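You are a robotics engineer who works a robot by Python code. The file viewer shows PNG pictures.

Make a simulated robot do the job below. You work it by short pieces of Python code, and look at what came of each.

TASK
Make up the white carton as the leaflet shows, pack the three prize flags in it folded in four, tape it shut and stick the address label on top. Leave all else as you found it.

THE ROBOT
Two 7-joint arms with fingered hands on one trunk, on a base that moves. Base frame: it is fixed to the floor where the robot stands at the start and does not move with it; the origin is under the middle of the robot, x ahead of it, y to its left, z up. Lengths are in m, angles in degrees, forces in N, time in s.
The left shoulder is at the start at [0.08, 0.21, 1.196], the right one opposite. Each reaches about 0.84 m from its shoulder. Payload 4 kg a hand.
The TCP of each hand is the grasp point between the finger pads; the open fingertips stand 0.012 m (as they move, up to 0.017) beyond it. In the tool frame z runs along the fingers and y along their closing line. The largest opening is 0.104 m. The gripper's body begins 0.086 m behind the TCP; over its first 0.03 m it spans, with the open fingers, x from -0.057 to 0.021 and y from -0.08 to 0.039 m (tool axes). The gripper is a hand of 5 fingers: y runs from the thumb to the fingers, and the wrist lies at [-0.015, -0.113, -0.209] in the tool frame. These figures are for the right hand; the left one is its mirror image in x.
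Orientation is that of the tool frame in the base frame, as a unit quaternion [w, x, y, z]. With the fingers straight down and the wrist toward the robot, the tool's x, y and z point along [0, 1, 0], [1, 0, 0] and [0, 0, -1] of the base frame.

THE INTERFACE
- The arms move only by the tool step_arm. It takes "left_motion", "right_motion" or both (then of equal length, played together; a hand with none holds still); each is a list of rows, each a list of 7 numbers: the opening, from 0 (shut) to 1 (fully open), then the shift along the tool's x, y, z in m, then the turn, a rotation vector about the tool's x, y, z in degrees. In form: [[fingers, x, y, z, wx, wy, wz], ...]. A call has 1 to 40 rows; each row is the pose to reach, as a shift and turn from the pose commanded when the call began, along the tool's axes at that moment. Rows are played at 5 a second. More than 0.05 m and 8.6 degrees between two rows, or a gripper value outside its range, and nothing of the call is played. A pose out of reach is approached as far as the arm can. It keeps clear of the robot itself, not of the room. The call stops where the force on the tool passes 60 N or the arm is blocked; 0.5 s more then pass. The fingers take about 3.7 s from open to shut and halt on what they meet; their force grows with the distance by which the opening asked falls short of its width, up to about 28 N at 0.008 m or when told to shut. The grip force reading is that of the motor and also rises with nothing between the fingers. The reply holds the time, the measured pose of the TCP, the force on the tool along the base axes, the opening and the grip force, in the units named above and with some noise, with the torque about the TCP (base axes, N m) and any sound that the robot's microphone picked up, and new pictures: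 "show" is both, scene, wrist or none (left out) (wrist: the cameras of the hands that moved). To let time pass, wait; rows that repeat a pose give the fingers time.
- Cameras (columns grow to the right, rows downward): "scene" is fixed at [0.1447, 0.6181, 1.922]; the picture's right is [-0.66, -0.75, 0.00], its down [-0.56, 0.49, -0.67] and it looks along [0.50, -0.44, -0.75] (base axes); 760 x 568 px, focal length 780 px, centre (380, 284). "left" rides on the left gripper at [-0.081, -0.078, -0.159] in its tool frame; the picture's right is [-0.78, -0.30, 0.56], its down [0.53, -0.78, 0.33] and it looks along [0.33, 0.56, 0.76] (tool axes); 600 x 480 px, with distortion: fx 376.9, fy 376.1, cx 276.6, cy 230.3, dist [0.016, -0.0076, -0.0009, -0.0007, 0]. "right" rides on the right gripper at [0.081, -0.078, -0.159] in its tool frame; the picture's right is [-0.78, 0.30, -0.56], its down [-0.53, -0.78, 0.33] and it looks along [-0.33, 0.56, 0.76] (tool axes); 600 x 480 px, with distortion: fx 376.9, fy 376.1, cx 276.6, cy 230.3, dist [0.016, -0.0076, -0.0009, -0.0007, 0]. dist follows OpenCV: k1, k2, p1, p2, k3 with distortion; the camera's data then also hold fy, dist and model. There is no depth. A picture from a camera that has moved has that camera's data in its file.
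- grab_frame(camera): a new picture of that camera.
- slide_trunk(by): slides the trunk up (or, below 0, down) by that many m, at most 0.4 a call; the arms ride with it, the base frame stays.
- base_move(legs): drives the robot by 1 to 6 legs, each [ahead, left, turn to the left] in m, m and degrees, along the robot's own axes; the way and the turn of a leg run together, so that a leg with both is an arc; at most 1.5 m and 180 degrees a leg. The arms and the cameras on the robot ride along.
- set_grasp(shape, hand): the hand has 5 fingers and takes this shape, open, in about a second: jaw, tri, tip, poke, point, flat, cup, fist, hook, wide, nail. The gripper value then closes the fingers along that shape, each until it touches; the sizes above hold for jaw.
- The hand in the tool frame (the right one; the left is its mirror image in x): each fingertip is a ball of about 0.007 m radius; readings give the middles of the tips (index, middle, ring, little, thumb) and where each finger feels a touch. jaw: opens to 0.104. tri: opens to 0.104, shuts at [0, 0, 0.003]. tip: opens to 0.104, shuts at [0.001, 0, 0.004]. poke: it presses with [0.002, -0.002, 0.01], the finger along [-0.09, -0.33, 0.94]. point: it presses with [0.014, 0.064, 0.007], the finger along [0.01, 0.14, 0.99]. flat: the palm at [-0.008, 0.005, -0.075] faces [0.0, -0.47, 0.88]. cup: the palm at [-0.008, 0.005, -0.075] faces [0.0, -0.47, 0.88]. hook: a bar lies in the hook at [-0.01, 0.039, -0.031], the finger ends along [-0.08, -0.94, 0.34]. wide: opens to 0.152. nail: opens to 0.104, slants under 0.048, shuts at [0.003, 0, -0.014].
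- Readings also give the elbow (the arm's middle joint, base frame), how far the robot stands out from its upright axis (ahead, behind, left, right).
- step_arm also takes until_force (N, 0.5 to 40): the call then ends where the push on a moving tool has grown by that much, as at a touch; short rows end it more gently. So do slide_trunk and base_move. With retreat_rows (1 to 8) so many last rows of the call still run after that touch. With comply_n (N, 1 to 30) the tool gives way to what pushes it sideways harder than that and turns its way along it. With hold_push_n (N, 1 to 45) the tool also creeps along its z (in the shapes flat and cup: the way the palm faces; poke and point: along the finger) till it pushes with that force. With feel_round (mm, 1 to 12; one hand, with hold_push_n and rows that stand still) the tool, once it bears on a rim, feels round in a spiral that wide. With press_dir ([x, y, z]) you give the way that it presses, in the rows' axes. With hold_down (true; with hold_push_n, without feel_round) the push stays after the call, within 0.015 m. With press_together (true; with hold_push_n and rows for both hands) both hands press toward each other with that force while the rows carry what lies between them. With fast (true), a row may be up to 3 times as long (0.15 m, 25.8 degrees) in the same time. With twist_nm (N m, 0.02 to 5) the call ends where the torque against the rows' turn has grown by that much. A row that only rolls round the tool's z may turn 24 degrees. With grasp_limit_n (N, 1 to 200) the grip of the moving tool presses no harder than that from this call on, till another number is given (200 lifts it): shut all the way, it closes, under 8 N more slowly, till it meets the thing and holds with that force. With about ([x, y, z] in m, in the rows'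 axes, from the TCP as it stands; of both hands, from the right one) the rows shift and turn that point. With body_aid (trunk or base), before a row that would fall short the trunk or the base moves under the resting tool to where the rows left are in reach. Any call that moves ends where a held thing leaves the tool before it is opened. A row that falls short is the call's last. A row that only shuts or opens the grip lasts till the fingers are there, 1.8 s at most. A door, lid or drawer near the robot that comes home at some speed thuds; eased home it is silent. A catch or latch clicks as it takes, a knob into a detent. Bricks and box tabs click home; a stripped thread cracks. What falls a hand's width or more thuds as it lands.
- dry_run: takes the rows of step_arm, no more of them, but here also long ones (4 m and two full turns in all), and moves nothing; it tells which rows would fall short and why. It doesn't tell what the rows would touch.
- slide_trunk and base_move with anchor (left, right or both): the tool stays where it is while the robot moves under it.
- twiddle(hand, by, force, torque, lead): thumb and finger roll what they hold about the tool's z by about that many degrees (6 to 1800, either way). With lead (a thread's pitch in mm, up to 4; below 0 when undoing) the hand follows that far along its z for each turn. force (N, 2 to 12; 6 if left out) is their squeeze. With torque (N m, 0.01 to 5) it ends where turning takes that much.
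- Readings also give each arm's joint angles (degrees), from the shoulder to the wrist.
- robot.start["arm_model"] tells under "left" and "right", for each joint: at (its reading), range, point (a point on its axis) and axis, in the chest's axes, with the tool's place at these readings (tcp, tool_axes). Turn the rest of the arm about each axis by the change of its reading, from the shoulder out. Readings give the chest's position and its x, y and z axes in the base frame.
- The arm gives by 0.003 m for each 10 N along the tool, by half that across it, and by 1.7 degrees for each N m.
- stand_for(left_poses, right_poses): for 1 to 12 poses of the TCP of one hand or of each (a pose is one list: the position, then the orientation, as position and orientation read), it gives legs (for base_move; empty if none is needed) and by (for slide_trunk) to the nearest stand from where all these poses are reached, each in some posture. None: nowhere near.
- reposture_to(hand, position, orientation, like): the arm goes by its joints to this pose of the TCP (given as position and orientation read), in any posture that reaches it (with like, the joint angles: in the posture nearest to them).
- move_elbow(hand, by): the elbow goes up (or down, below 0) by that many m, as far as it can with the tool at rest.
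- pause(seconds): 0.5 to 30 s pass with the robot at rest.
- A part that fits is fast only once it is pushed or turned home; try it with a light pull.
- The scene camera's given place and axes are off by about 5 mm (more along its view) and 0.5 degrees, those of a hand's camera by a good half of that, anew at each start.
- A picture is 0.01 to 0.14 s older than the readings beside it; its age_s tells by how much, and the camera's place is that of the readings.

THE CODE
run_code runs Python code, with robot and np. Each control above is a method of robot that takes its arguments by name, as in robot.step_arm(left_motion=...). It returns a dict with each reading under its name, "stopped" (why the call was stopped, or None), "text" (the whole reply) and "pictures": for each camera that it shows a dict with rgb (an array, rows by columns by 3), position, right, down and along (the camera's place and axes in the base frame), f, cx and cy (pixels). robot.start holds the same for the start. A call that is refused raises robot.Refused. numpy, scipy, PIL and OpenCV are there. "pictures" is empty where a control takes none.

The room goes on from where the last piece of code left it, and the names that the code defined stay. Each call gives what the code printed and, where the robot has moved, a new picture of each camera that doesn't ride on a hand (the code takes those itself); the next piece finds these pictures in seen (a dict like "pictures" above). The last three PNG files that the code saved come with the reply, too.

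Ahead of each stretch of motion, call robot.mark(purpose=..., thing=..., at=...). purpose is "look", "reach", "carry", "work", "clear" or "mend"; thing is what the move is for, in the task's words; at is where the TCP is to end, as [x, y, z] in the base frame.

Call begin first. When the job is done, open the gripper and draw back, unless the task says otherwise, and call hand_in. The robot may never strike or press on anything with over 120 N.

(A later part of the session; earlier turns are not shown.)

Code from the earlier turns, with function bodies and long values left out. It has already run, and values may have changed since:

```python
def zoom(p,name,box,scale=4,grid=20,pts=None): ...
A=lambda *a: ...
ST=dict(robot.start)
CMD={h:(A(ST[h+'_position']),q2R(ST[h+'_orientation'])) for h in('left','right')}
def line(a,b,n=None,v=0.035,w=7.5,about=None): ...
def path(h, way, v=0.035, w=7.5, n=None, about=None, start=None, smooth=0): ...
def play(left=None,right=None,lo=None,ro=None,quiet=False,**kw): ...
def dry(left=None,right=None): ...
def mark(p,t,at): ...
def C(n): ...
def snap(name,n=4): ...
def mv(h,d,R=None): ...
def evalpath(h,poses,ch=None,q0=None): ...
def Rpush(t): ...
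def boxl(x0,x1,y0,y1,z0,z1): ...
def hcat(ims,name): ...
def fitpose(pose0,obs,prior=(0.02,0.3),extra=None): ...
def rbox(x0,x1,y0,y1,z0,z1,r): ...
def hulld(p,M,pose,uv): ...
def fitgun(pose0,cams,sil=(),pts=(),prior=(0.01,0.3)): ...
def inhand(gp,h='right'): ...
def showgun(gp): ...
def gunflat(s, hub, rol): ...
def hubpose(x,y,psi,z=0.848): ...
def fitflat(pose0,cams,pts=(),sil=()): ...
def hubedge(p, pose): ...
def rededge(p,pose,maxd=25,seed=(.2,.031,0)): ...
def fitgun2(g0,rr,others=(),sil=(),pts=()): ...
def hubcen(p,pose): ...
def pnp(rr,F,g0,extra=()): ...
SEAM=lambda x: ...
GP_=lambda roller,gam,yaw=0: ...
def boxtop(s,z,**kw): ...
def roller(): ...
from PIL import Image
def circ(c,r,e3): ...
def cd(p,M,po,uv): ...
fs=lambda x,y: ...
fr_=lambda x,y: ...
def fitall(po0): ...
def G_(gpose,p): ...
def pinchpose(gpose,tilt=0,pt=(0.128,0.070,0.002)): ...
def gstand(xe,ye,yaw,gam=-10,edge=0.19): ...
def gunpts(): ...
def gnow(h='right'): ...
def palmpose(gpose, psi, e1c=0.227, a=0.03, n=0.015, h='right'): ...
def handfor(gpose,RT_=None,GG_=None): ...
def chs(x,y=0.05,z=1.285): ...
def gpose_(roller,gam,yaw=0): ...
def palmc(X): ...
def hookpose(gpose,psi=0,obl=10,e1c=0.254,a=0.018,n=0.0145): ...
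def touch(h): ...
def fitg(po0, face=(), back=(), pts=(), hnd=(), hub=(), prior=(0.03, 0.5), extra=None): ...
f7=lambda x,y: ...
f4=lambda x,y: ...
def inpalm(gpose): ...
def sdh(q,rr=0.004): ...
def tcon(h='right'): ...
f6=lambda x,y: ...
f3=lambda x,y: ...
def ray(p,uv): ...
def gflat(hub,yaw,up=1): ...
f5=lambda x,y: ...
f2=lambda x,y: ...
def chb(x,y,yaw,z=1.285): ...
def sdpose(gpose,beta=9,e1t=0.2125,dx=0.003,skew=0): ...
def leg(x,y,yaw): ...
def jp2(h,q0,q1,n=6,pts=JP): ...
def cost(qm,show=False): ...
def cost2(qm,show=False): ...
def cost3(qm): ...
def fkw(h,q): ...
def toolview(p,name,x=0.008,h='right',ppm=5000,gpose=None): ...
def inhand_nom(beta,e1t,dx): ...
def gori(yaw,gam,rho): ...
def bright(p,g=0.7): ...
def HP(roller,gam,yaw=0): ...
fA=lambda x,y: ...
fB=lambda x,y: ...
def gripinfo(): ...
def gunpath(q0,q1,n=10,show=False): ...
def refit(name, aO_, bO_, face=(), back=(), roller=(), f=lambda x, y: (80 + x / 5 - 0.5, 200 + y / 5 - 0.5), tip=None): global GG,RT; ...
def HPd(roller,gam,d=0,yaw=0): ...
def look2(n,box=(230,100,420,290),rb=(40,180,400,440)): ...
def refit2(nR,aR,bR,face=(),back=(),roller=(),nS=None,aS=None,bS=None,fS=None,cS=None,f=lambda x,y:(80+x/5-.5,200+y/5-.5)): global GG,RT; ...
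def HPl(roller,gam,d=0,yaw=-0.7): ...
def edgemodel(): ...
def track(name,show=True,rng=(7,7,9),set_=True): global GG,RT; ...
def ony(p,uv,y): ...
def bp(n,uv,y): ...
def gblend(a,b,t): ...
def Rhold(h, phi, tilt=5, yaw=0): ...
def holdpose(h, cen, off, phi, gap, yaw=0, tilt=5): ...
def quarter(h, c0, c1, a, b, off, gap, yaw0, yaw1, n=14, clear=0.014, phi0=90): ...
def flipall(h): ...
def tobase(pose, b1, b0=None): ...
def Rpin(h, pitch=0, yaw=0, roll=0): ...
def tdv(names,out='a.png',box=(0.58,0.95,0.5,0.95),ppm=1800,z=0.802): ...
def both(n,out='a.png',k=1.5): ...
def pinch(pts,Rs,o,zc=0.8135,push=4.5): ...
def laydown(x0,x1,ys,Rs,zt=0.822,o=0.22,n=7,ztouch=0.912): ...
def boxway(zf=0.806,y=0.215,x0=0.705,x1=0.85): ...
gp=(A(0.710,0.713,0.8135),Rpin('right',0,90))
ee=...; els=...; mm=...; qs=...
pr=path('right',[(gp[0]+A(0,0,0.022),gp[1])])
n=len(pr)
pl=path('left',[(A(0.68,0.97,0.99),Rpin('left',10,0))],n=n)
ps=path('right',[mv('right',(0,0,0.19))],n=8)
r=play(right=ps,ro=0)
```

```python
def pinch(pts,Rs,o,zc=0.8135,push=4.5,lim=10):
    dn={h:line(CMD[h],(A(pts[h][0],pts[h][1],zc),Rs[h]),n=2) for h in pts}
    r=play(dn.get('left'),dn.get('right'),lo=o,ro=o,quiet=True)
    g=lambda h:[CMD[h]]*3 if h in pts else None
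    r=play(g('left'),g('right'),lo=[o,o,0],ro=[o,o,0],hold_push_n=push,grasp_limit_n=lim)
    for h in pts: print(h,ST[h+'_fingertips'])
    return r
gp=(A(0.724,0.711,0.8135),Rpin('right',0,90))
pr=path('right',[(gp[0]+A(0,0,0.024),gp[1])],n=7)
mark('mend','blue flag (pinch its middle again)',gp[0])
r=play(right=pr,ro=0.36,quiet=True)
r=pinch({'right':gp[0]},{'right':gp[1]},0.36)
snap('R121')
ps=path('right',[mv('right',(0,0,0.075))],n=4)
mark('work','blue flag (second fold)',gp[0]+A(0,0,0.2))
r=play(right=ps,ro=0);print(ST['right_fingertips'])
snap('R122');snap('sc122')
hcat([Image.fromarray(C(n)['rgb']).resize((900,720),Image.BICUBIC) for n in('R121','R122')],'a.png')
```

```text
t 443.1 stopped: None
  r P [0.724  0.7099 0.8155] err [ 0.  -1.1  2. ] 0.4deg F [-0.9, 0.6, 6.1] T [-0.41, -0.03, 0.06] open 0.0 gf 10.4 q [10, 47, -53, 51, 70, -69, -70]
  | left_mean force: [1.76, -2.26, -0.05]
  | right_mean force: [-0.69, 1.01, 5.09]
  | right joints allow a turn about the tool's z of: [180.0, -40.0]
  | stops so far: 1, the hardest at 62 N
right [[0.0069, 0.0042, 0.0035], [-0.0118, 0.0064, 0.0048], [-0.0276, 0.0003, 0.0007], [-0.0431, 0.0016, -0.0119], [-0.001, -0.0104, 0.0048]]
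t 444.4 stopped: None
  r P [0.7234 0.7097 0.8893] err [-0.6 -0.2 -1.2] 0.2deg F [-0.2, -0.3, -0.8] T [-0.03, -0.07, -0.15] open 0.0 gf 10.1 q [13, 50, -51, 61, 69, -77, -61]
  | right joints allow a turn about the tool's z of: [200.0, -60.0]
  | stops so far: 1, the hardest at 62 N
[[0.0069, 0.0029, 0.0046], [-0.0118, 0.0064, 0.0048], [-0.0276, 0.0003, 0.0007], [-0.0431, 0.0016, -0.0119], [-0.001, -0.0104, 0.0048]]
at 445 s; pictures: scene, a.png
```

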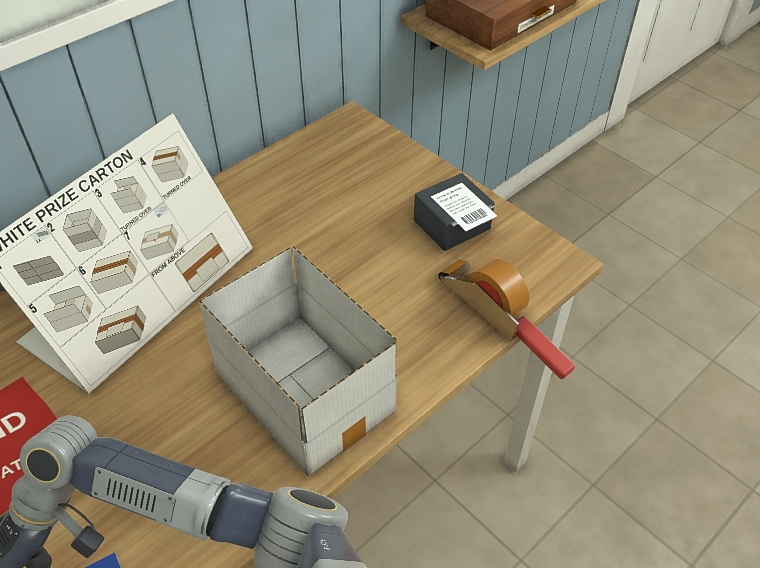

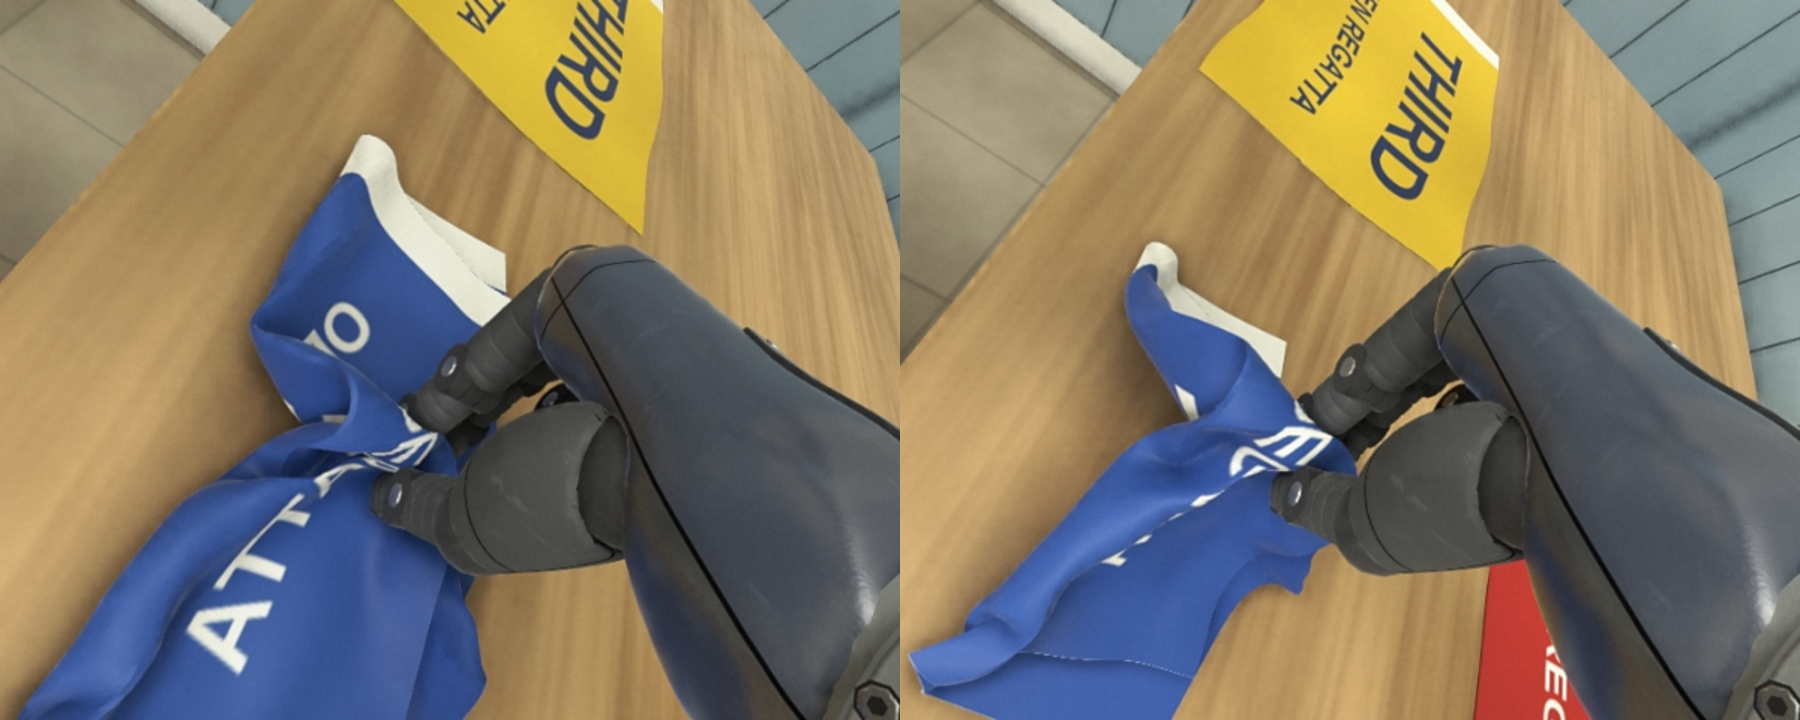

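```python
P,R=CMD['right']
pr=line((P,R),(A(P[0],P[1],0.83),R),n=2)+[(A(P[0],P[1],0.83),R)]
up=path('right',[(A(P[0],P[1]-0.01,0.88),R),(A(0.745,0.60,0.96),Rpin('right',0,20))],start=pr[-1],n=11,smooth=0.5)
pl=path('left',[(A(0.745,0.85,0.96),Rpin('left',0,-10))],n=14)
r=dry(pl,pr+up)
mark('mend','blue flag (set down to open it out)',(P[0],P[1],0.83))
r=play(pl,pr+up,lo=0.3,ro=[0,0]+[0.3]*12)
snap('L123');snap('R123');both(123);tdv(['L123','R123'],'b.png',box=(0.6,0.86,0.52,0.92),ppm=2300)
```

```text
every row is in reach
left fingertips at the last pose, as now bent (base frame): [[0.77, 0.84, 0.955], [0.772, 0.856, 0.955], [0.776, 0.872, 0.959], [0.78, 0.887, 0.971], [0.719, 0.855, 0.956]]
right fingertips at the last pose, as now bent (base frame): [[0.746, 0.608, 0.954], [0.756, 0.591, 0.953], [0.755, 0.574, 0.957], [0.762, 0.56, 0.97], [0.735, 0.595, 0.954]]
t 448.5 stopped: None
  l P [0.7453 0.8497 0.959 ] err [ 0.3 -0.3 -1. ] 0.2deg F [1.0, -2.9, 0.3] T [0.31, 0.27, 0.19] open 0.0296 gf 0.1 q [35, 44, -59, 96, 25, -81, 24]
  r P [0.7453 0.5997 0.9575] err [ 0.3 -0.3 -2.5] 0.2deg F [-0.7, 0.8, 0.5] T [-0.26, 0.1, -0.05] open 0.0313 gf 0.1 q [28, 40, -50, 93, 27, -81, 10]
  | left joints allow a turn about the tool's z of: [150.0, -70.0]
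  | right joints allow a turn about the tool's z of: [80.0, -140.0]
  | stops so far: 1, the hardest at 62 N
at 449 s; pictures: scene, a.png, t.png, b.png
```

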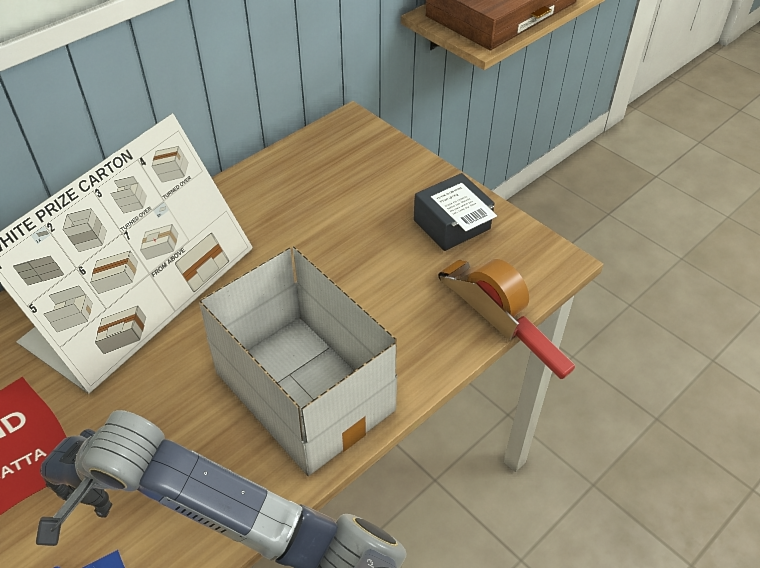

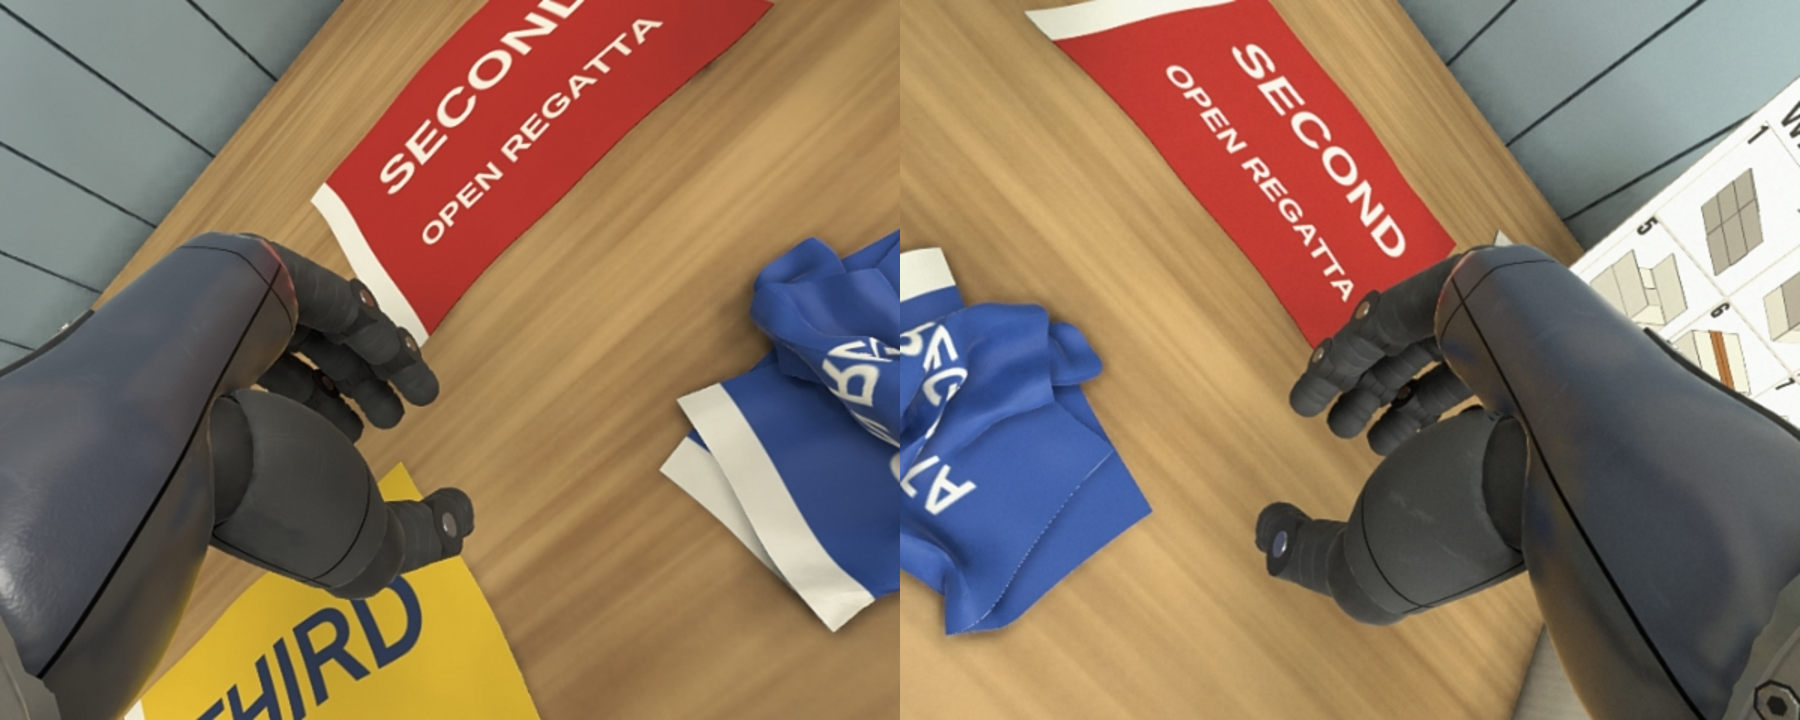

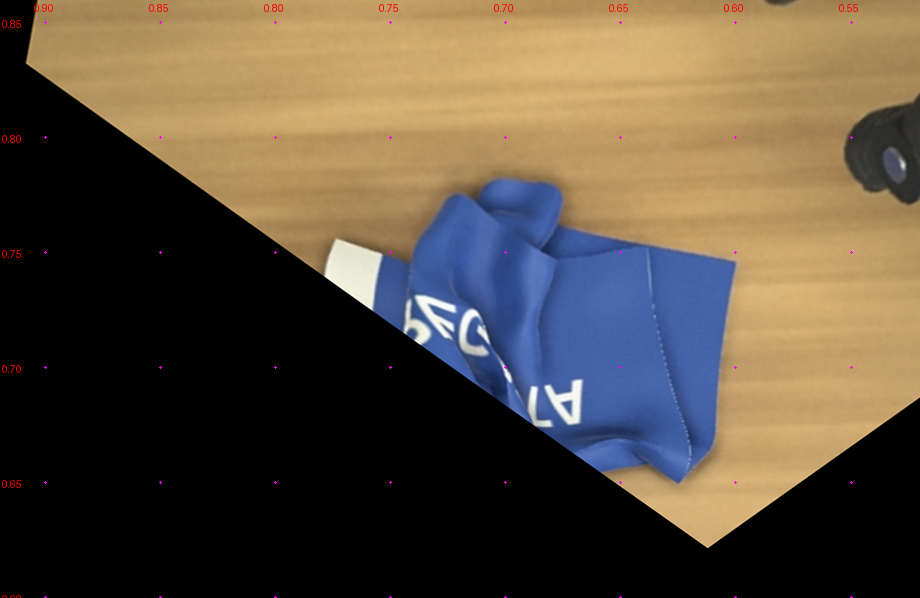

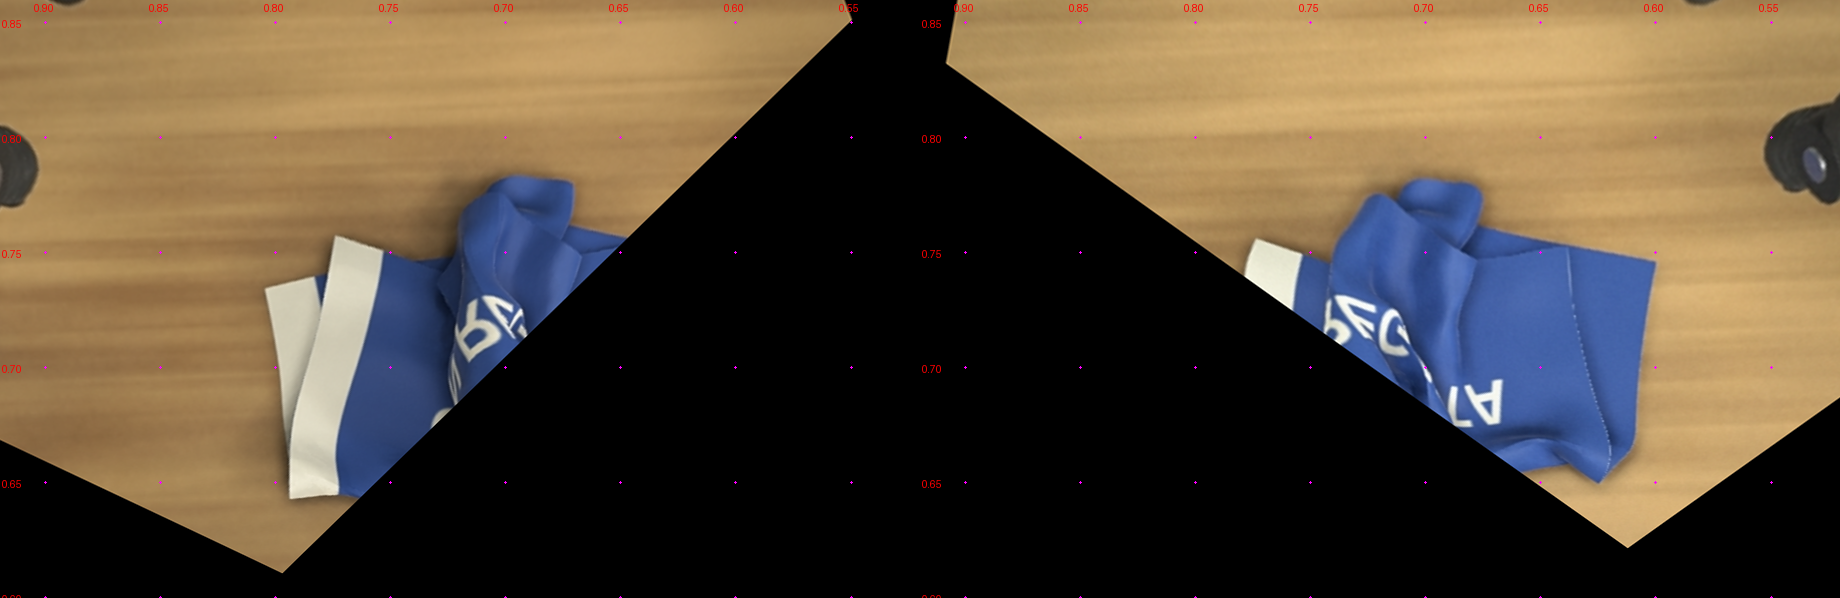

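```python
pk={'left':A(0.730,0.7945),'right':A(0.740,0.614)}
pl=path('left',[(A(*pk['left'],0.835),Rpin('left'))],n=5);pr=path('right',[(A(0.74,0.555,0.86),Rpin('right',0,5))],n=5)
r=dry(pl,pr)
mark('mend','blue flag (pinch two corners to open it out)',(*pk['left'],0.814))
r=play(pl,pr,lo=0.29,ro=0.29,quiet=True)
r=pinch({'left':pk['left']},{'left':Rpin('left')},0.29)
snap('L124')
pl=path('left',[mv('left',(0,0.015,0.02)),mv('left',(0.005,0.06,0.028))],n=4);pr=path('right',[(A(*pk['right'],0.836),Rpin('right'))],n=4)
r=dry(pl,pr)
r=play(pl,pr,lo=0,ro=0.29)
snap('L125');snap('R125');both(125);tdv(['L124','R125'],'b.png',box=(0.6,0.86,0.52,0.92),ppm=2300)
```

```text
every row is in reach
left fingertips at the last pose, as now bent (base frame): [[0.754, 0.789, 0.83], [0.753, 0.806, 0.83], [0.753, 0.822, 0.834], [0.756, 0.838, 0.846], [0.707, 0.795, 0.831]]
right fingertips at the last pose, as now bent (base frame): [[0.762, 0.563, 0.854], [0.764, 0.546, 0.855], [0.766, 0.53, 0.858], [0.769, 0.516, 0.87], [0.716, 0.553, 0.855]]
t 454.1 stopped: None
  l P [0.7313 0.795  0.8128] err [ 1.3  0.5 -0.7] 0.2deg F [1.1, -1.8, 4.4] T [0.2, 0.25, 0.18] open 0.0 gf 10.4 q [27, 29, -67, 82, 2, -65, 43]
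  | left_mean force: [0.5, -2.53, 4.6]
  | left_touch: [-, [0.0069, 0.0009, 0.0121], -, -, -]
  | right_mean force: [-0.87, -0.29, 1.43]
  | left joints allow a turn about the tool's z of: [130.0, -120.0]
  | stops so far: 1, the hardest at 62 N
left [[-0.0055, 0.0019, 0.004], [0.0108, 0.0039, 0.0033], [0.027, -0.0003, 0.0001], [0.0433, 0.0021, -0.0122], [0.0004, -0.0056, 0.003]]
every row is in reach
left fingertips at the last pose, as now bent (base frame): [[0.737, 0.849, 0.836], [0.738, 0.866, 0.836], [0.735, 0.882, 0.84], [0.737, 0.898, 0.852], [0.73, 0.856, 0.837]]
right fingertips at the last pose, as now bent (base frame): [[0.762, 0.62, 0.83], [0.763, 0.603, 0.831], [0.762, 0.587, 0.834], [0.764, 0.571, 0.846], [0.716, 0.614, 0.831]]
t 455.7 stopped: None
  l P [0.7357 0.8552 0.8397] err [-0.6  0.2 -1.1] 0.2deg F [0.8, -1.7, 2.3] T [0.38, 0.21, 0.12] open 0.0 gf 9.7 q [38, 29, -66, 87, 8, -67, 31]
  r P [0.7396 0.6141 0.834 ] err [-0.4  0.1 -2. ] 0.2deg F [0.4, -2.2, 0.6] T [0.17, -0.02, 0.26] open 0.0316 gf 0.0 q [22, 26, -53, 83, 1, -68, 34]
  | left joints allow a turn about the tool's z of: [140.0, -140.0]
  | right joints allow a turn about the tool's z of: [120.0, -130.0]
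  | stops so far: 1, the hardest at 62 N
at 456 s; pictures: scene, a.png, t.png, b.png
```

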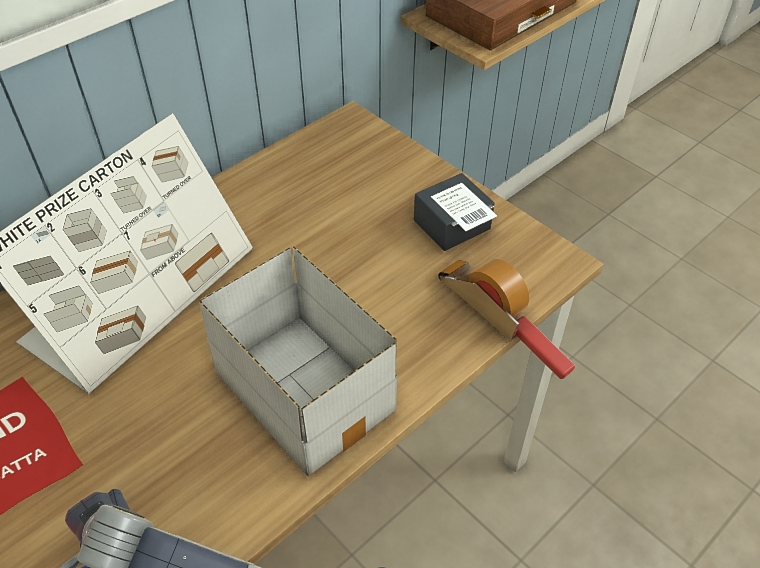

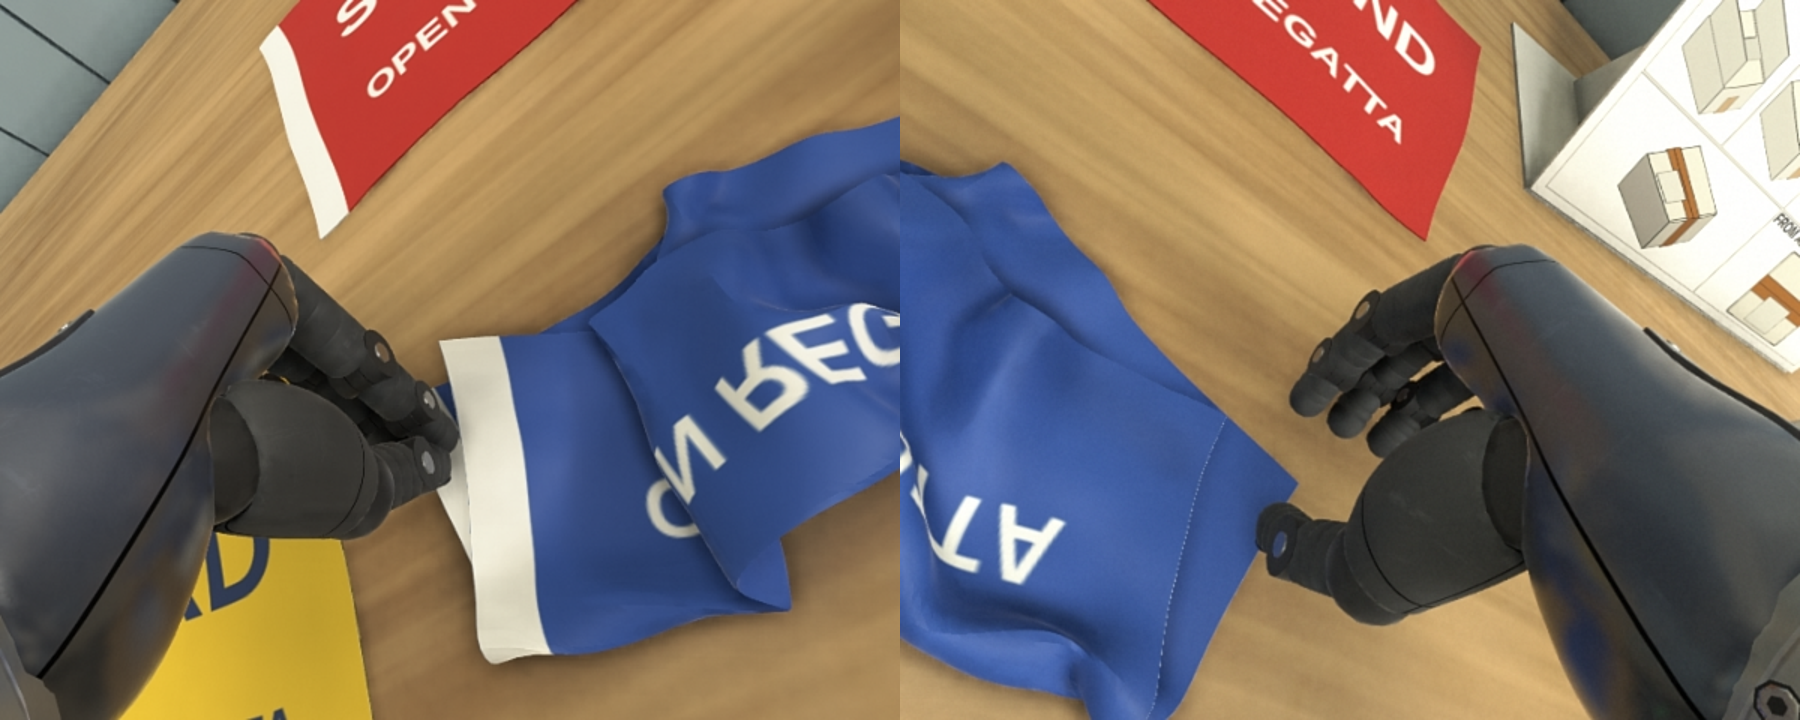

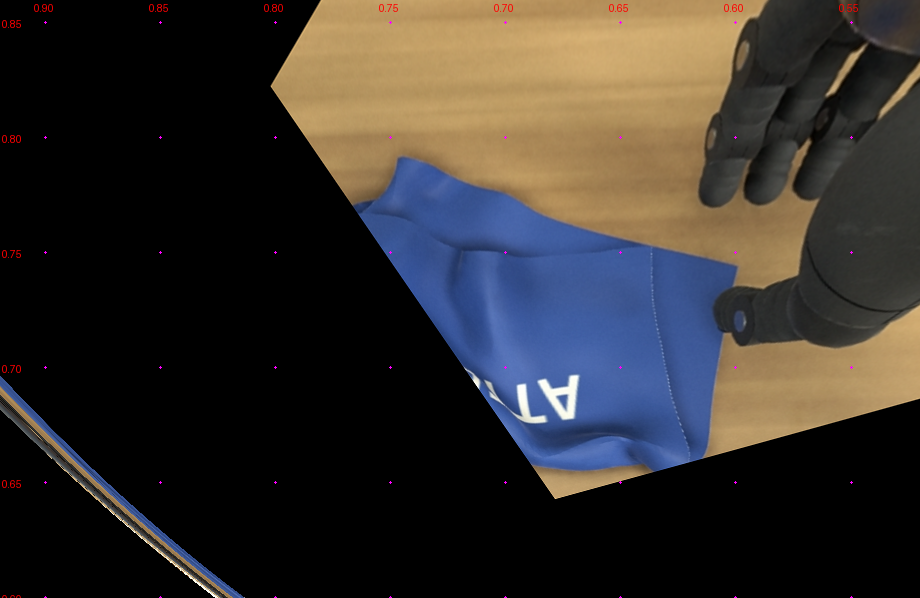

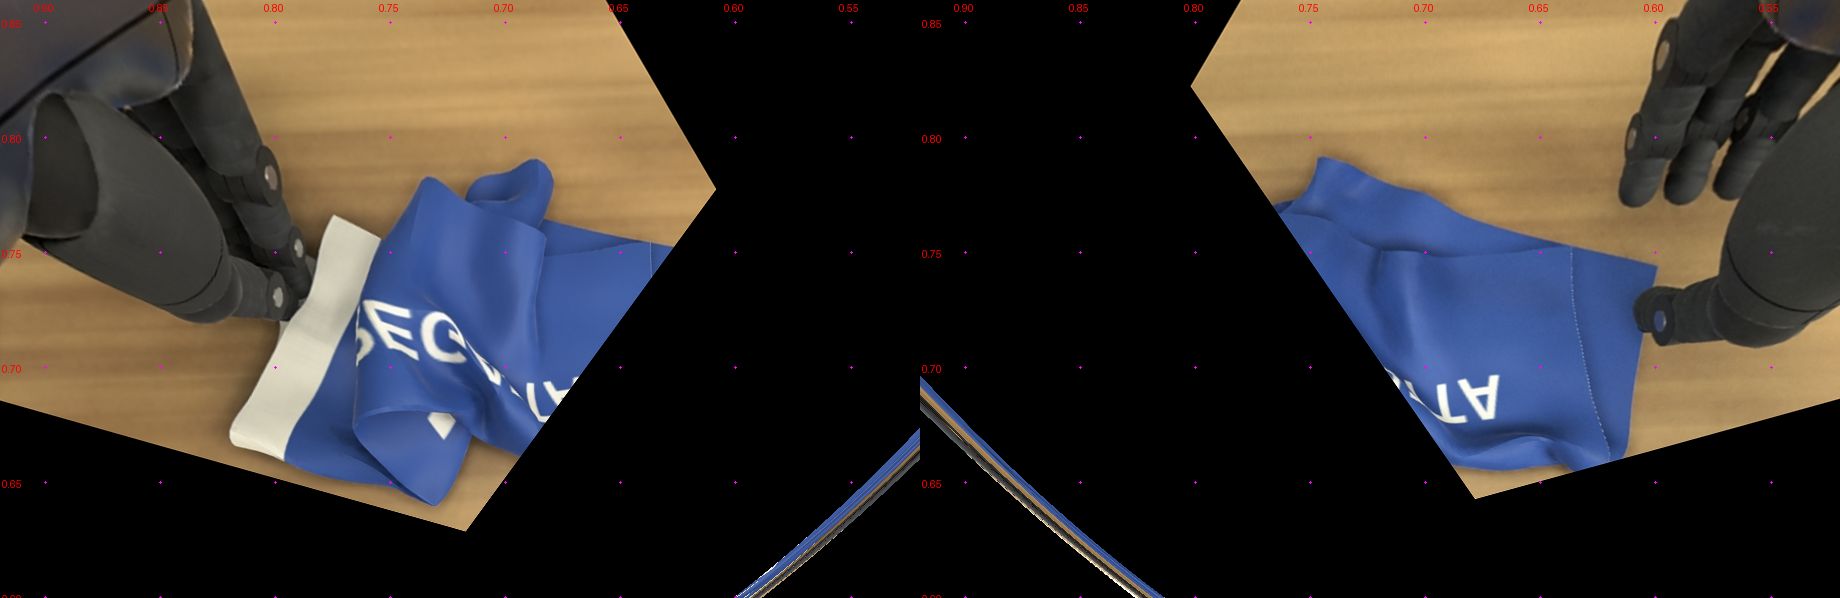

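```python
r=pinch({'right':A(0.7395,0.614)},{'right':Rpin('right')},0.29)
hg={'left':A(0.70,0.862,1.055),'right':A(0.70,0.580,1.055)}
ps={'left':path('left',[(A(0.73,0.86,0.90),Rpin('left')),(hg['left'],Rpin('left',14))],n=11,smooth=0.5),
    'right':path('right',[(A(0.735,0.60,0.85),Rpin('right')),(A(0.73,0.582,0.90),Rpin('right')),(hg['right'],Rpin('right',14))],n=11,smooth=0.5)}
r=dry(ps['left'],ps['right'])
mark('mend','blue flag (lift so that it hangs open)',hg['right'])
r=play(ps['left']+[ps['left'][-1]]*2,ps['right']+[ps['right'][-1]]*2,lo=0,ro=0)
snap('L126');snap('R126');snap('sc126');both(126)
```

```text
t 458.8 stopped: None
  r P [0.739  0.6147 0.813 ] err [-0.5  0.7 -0.5] 0.2deg F [-1.9, -0.2, 4.6] T [-0.09, -0.05, 0.12] open 0.0 gf 9.5 q [22, 25, -53, 80, 0, -64, 34]
  | left_mean force: [0.74, -1.64, 2.25]
  | right_mean force: [-1.48, -0.11, 4.35]
  | right joints allow a turn about the tool's z of: [120.0, -130.0]
  | stops so far: 1, the hardest at 62 N
right [[0.0058, 0.003, 0.0039], [-0.0114, 0.004, 0.004], [-0.0267, 0.0002, 0.0001], [-0.0424, 0.0017, -0.0121], [-0.0009, -0.0087, 0.0027]]
every row is in reach
left fingertips at the last pose, as now bent (base frame): [[0.702, 0.856, 1.051], [0.703, 0.873, 1.05], [0.699, 0.889, 1.054], [0.698, 0.905, 1.066], [0.695, 0.863, 1.05]]
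right fingertips at the last pose, as now bent (base frame): [[0.706, 0.585, 1.05], [0.706, 0.568, 1.05], [0.701, 0.552, 1.053], [0.7, 0.537, 1.065], [0.694, 0.578, 1.048]]
t 462.2 stopped: None
  l P [0.6994 0.8618 1.0539] err [-0.6 -0.2 -1.1] 0.2deg F [-0.2, -2.6, 1.0] T [0.34, 0.11, 0.3] open 0.0 gf 9.9 q [37, 41, -57, 119, 12, -93, 35]
  r P [0.7012 0.579  1.0524] err [ 1.2 -1.  -2.6] 0.3deg F [-0.5, -0.9, -0.4] T [-0.04, 0.03, -0.01] open 0.0 gf 10.2 q [25, 36, -47, 117, 5, -95, 29]
  | left_mean force: [-0.11, -2.69, 0.93]
  | right_mean force: [-0.49, -0.61, -0.59]
  | left joints allow a turn about the tool's z of: [230.0, -40.0]
  | right joints allow a turn about the tool's z of: [40.0, -230.0]
  | stops so far: 1, the hardest at 62 N
at 463 s; pictures: scene, a.png
```

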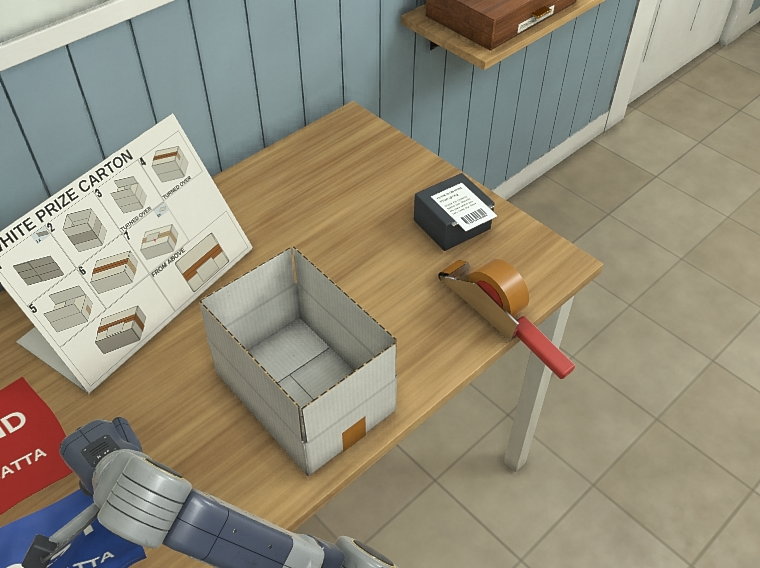

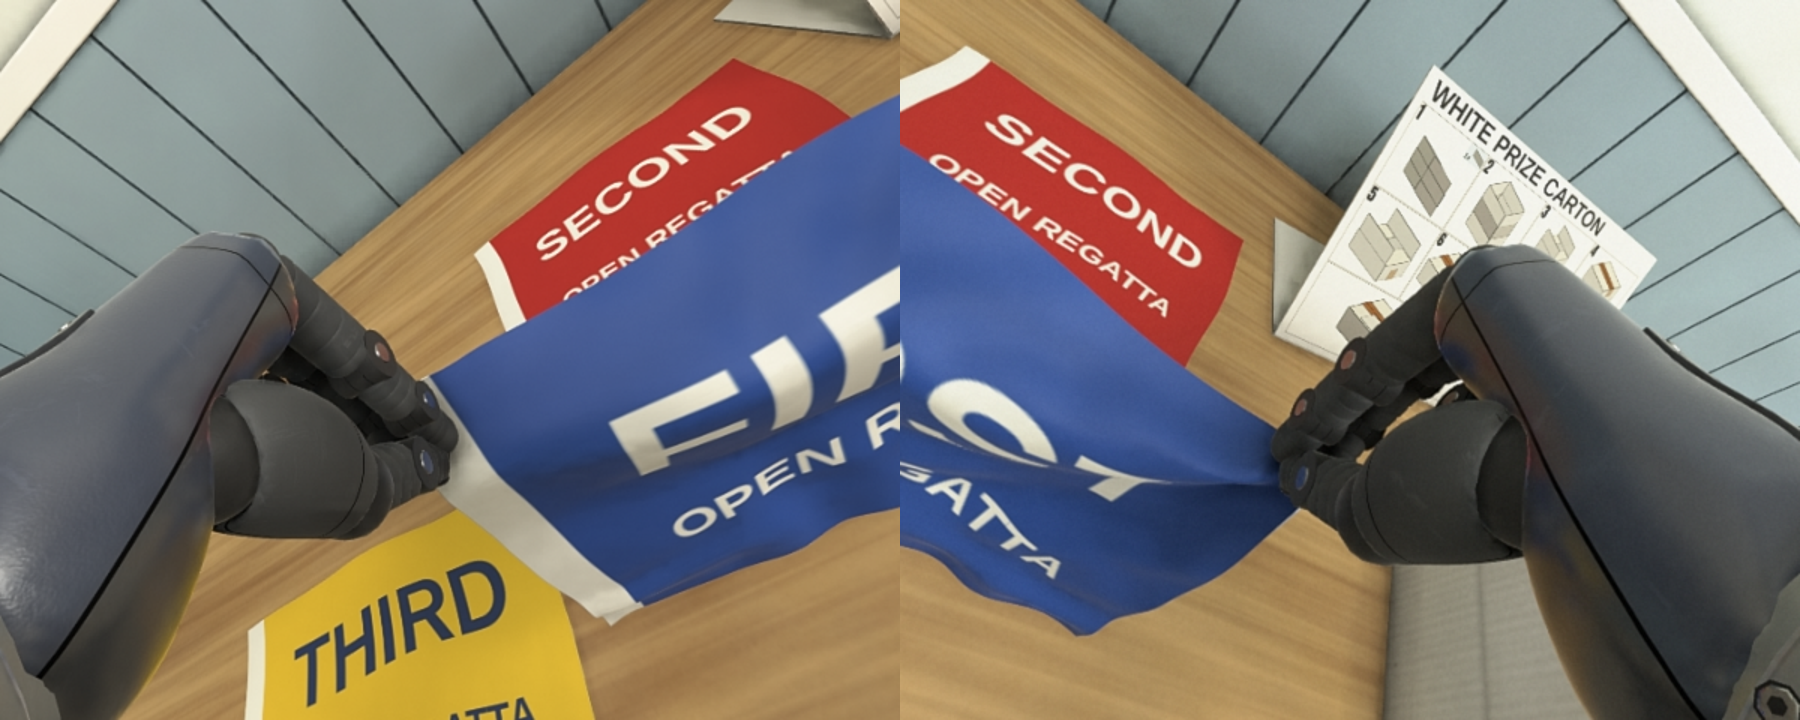

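```python
ys={'left':0.862,'right':0.579}
ps={h:path(h,[(A(0.655,ys[h],1.04),Rpin(h,14)),(A(0.665,ys[h],1.012),Rpin(h,12)),(A(0.84,ys[h],0.835),Rpin(h,2)),(A(0.865,ys[h],0.822),Rpin(h,0))],n=14,smooth=0.4) for h in ys}
of={h:[ps[h][-1]]+path(h,[(ps[h][-1][0]+A(0,0,0.025),Rpin(h)),(A(0.77,ys[h],0.96),Rpin(h,0,-20 if h=='left' else 20))],start=ps[h][-1],n=6,smooth=0.4) for h in ys}
oo=[0]*14+[0.25]*7
r=dry(ps['left']+of['left'],ps['right']+of['right'])
mark('mend','blue flag (lay it out flat)',ps['right'][-1][0])
r=play(ps['left']+of['left'],ps['right']+of['right'],lo=oo,ro=oo)
snap('L127');snap('R127');both(127);tdv(['L127','R127'],'b.png',box=(0.6,0.92,0.52,0.92),ppm=2200)
```

```text
every row is in reach
left fingertips at the last pose, as now bent (base frame): [[0.769, 0.856, 0.955], [0.776, 0.871, 0.955], [0.778, 0.887, 0.959], [0.785, 0.902, 0.971], [0.766, 0.864, 0.956]]
right fingertips at the last pose, as now bent (base frame): [[0.771, 0.585, 0.954], [0.779, 0.57, 0.953], [0.78, 0.553, 0.958], [0.787, 0.539, 0.97], [0.767, 0.576, 0.956]]
t 470.3 stopped: None
  l P [0.7687 0.8622 0.9597] err [-1.3  0.2 -0.3] 0.4deg F [2.4, -1.4, -0.2] T [0.17, 0.3, -0.07] open 0.0273 gf 0.1 q [37, 49, -59, 89, 37, -75, 10]
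  r P [0.7701 0.5781 0.958 ] err [ 0.1 -0.9 -2. ] 0.2deg F [1.7, -0.4, -2.5] T [-0.03, 0.25, -0.04] open 0.0252 gf 0.0 q [28, 44, -49, 87, 30, -78, 7]
  | left joints allow a turn about the tool's z of: [120.0, -90.0]
  | right joints allow a turn about the tool's z of: [90.0, -110.0]
  | stops so far: 1, the hardest at 62 N
at 470 s; pictures: scene, a.png, t.png, b.png
```

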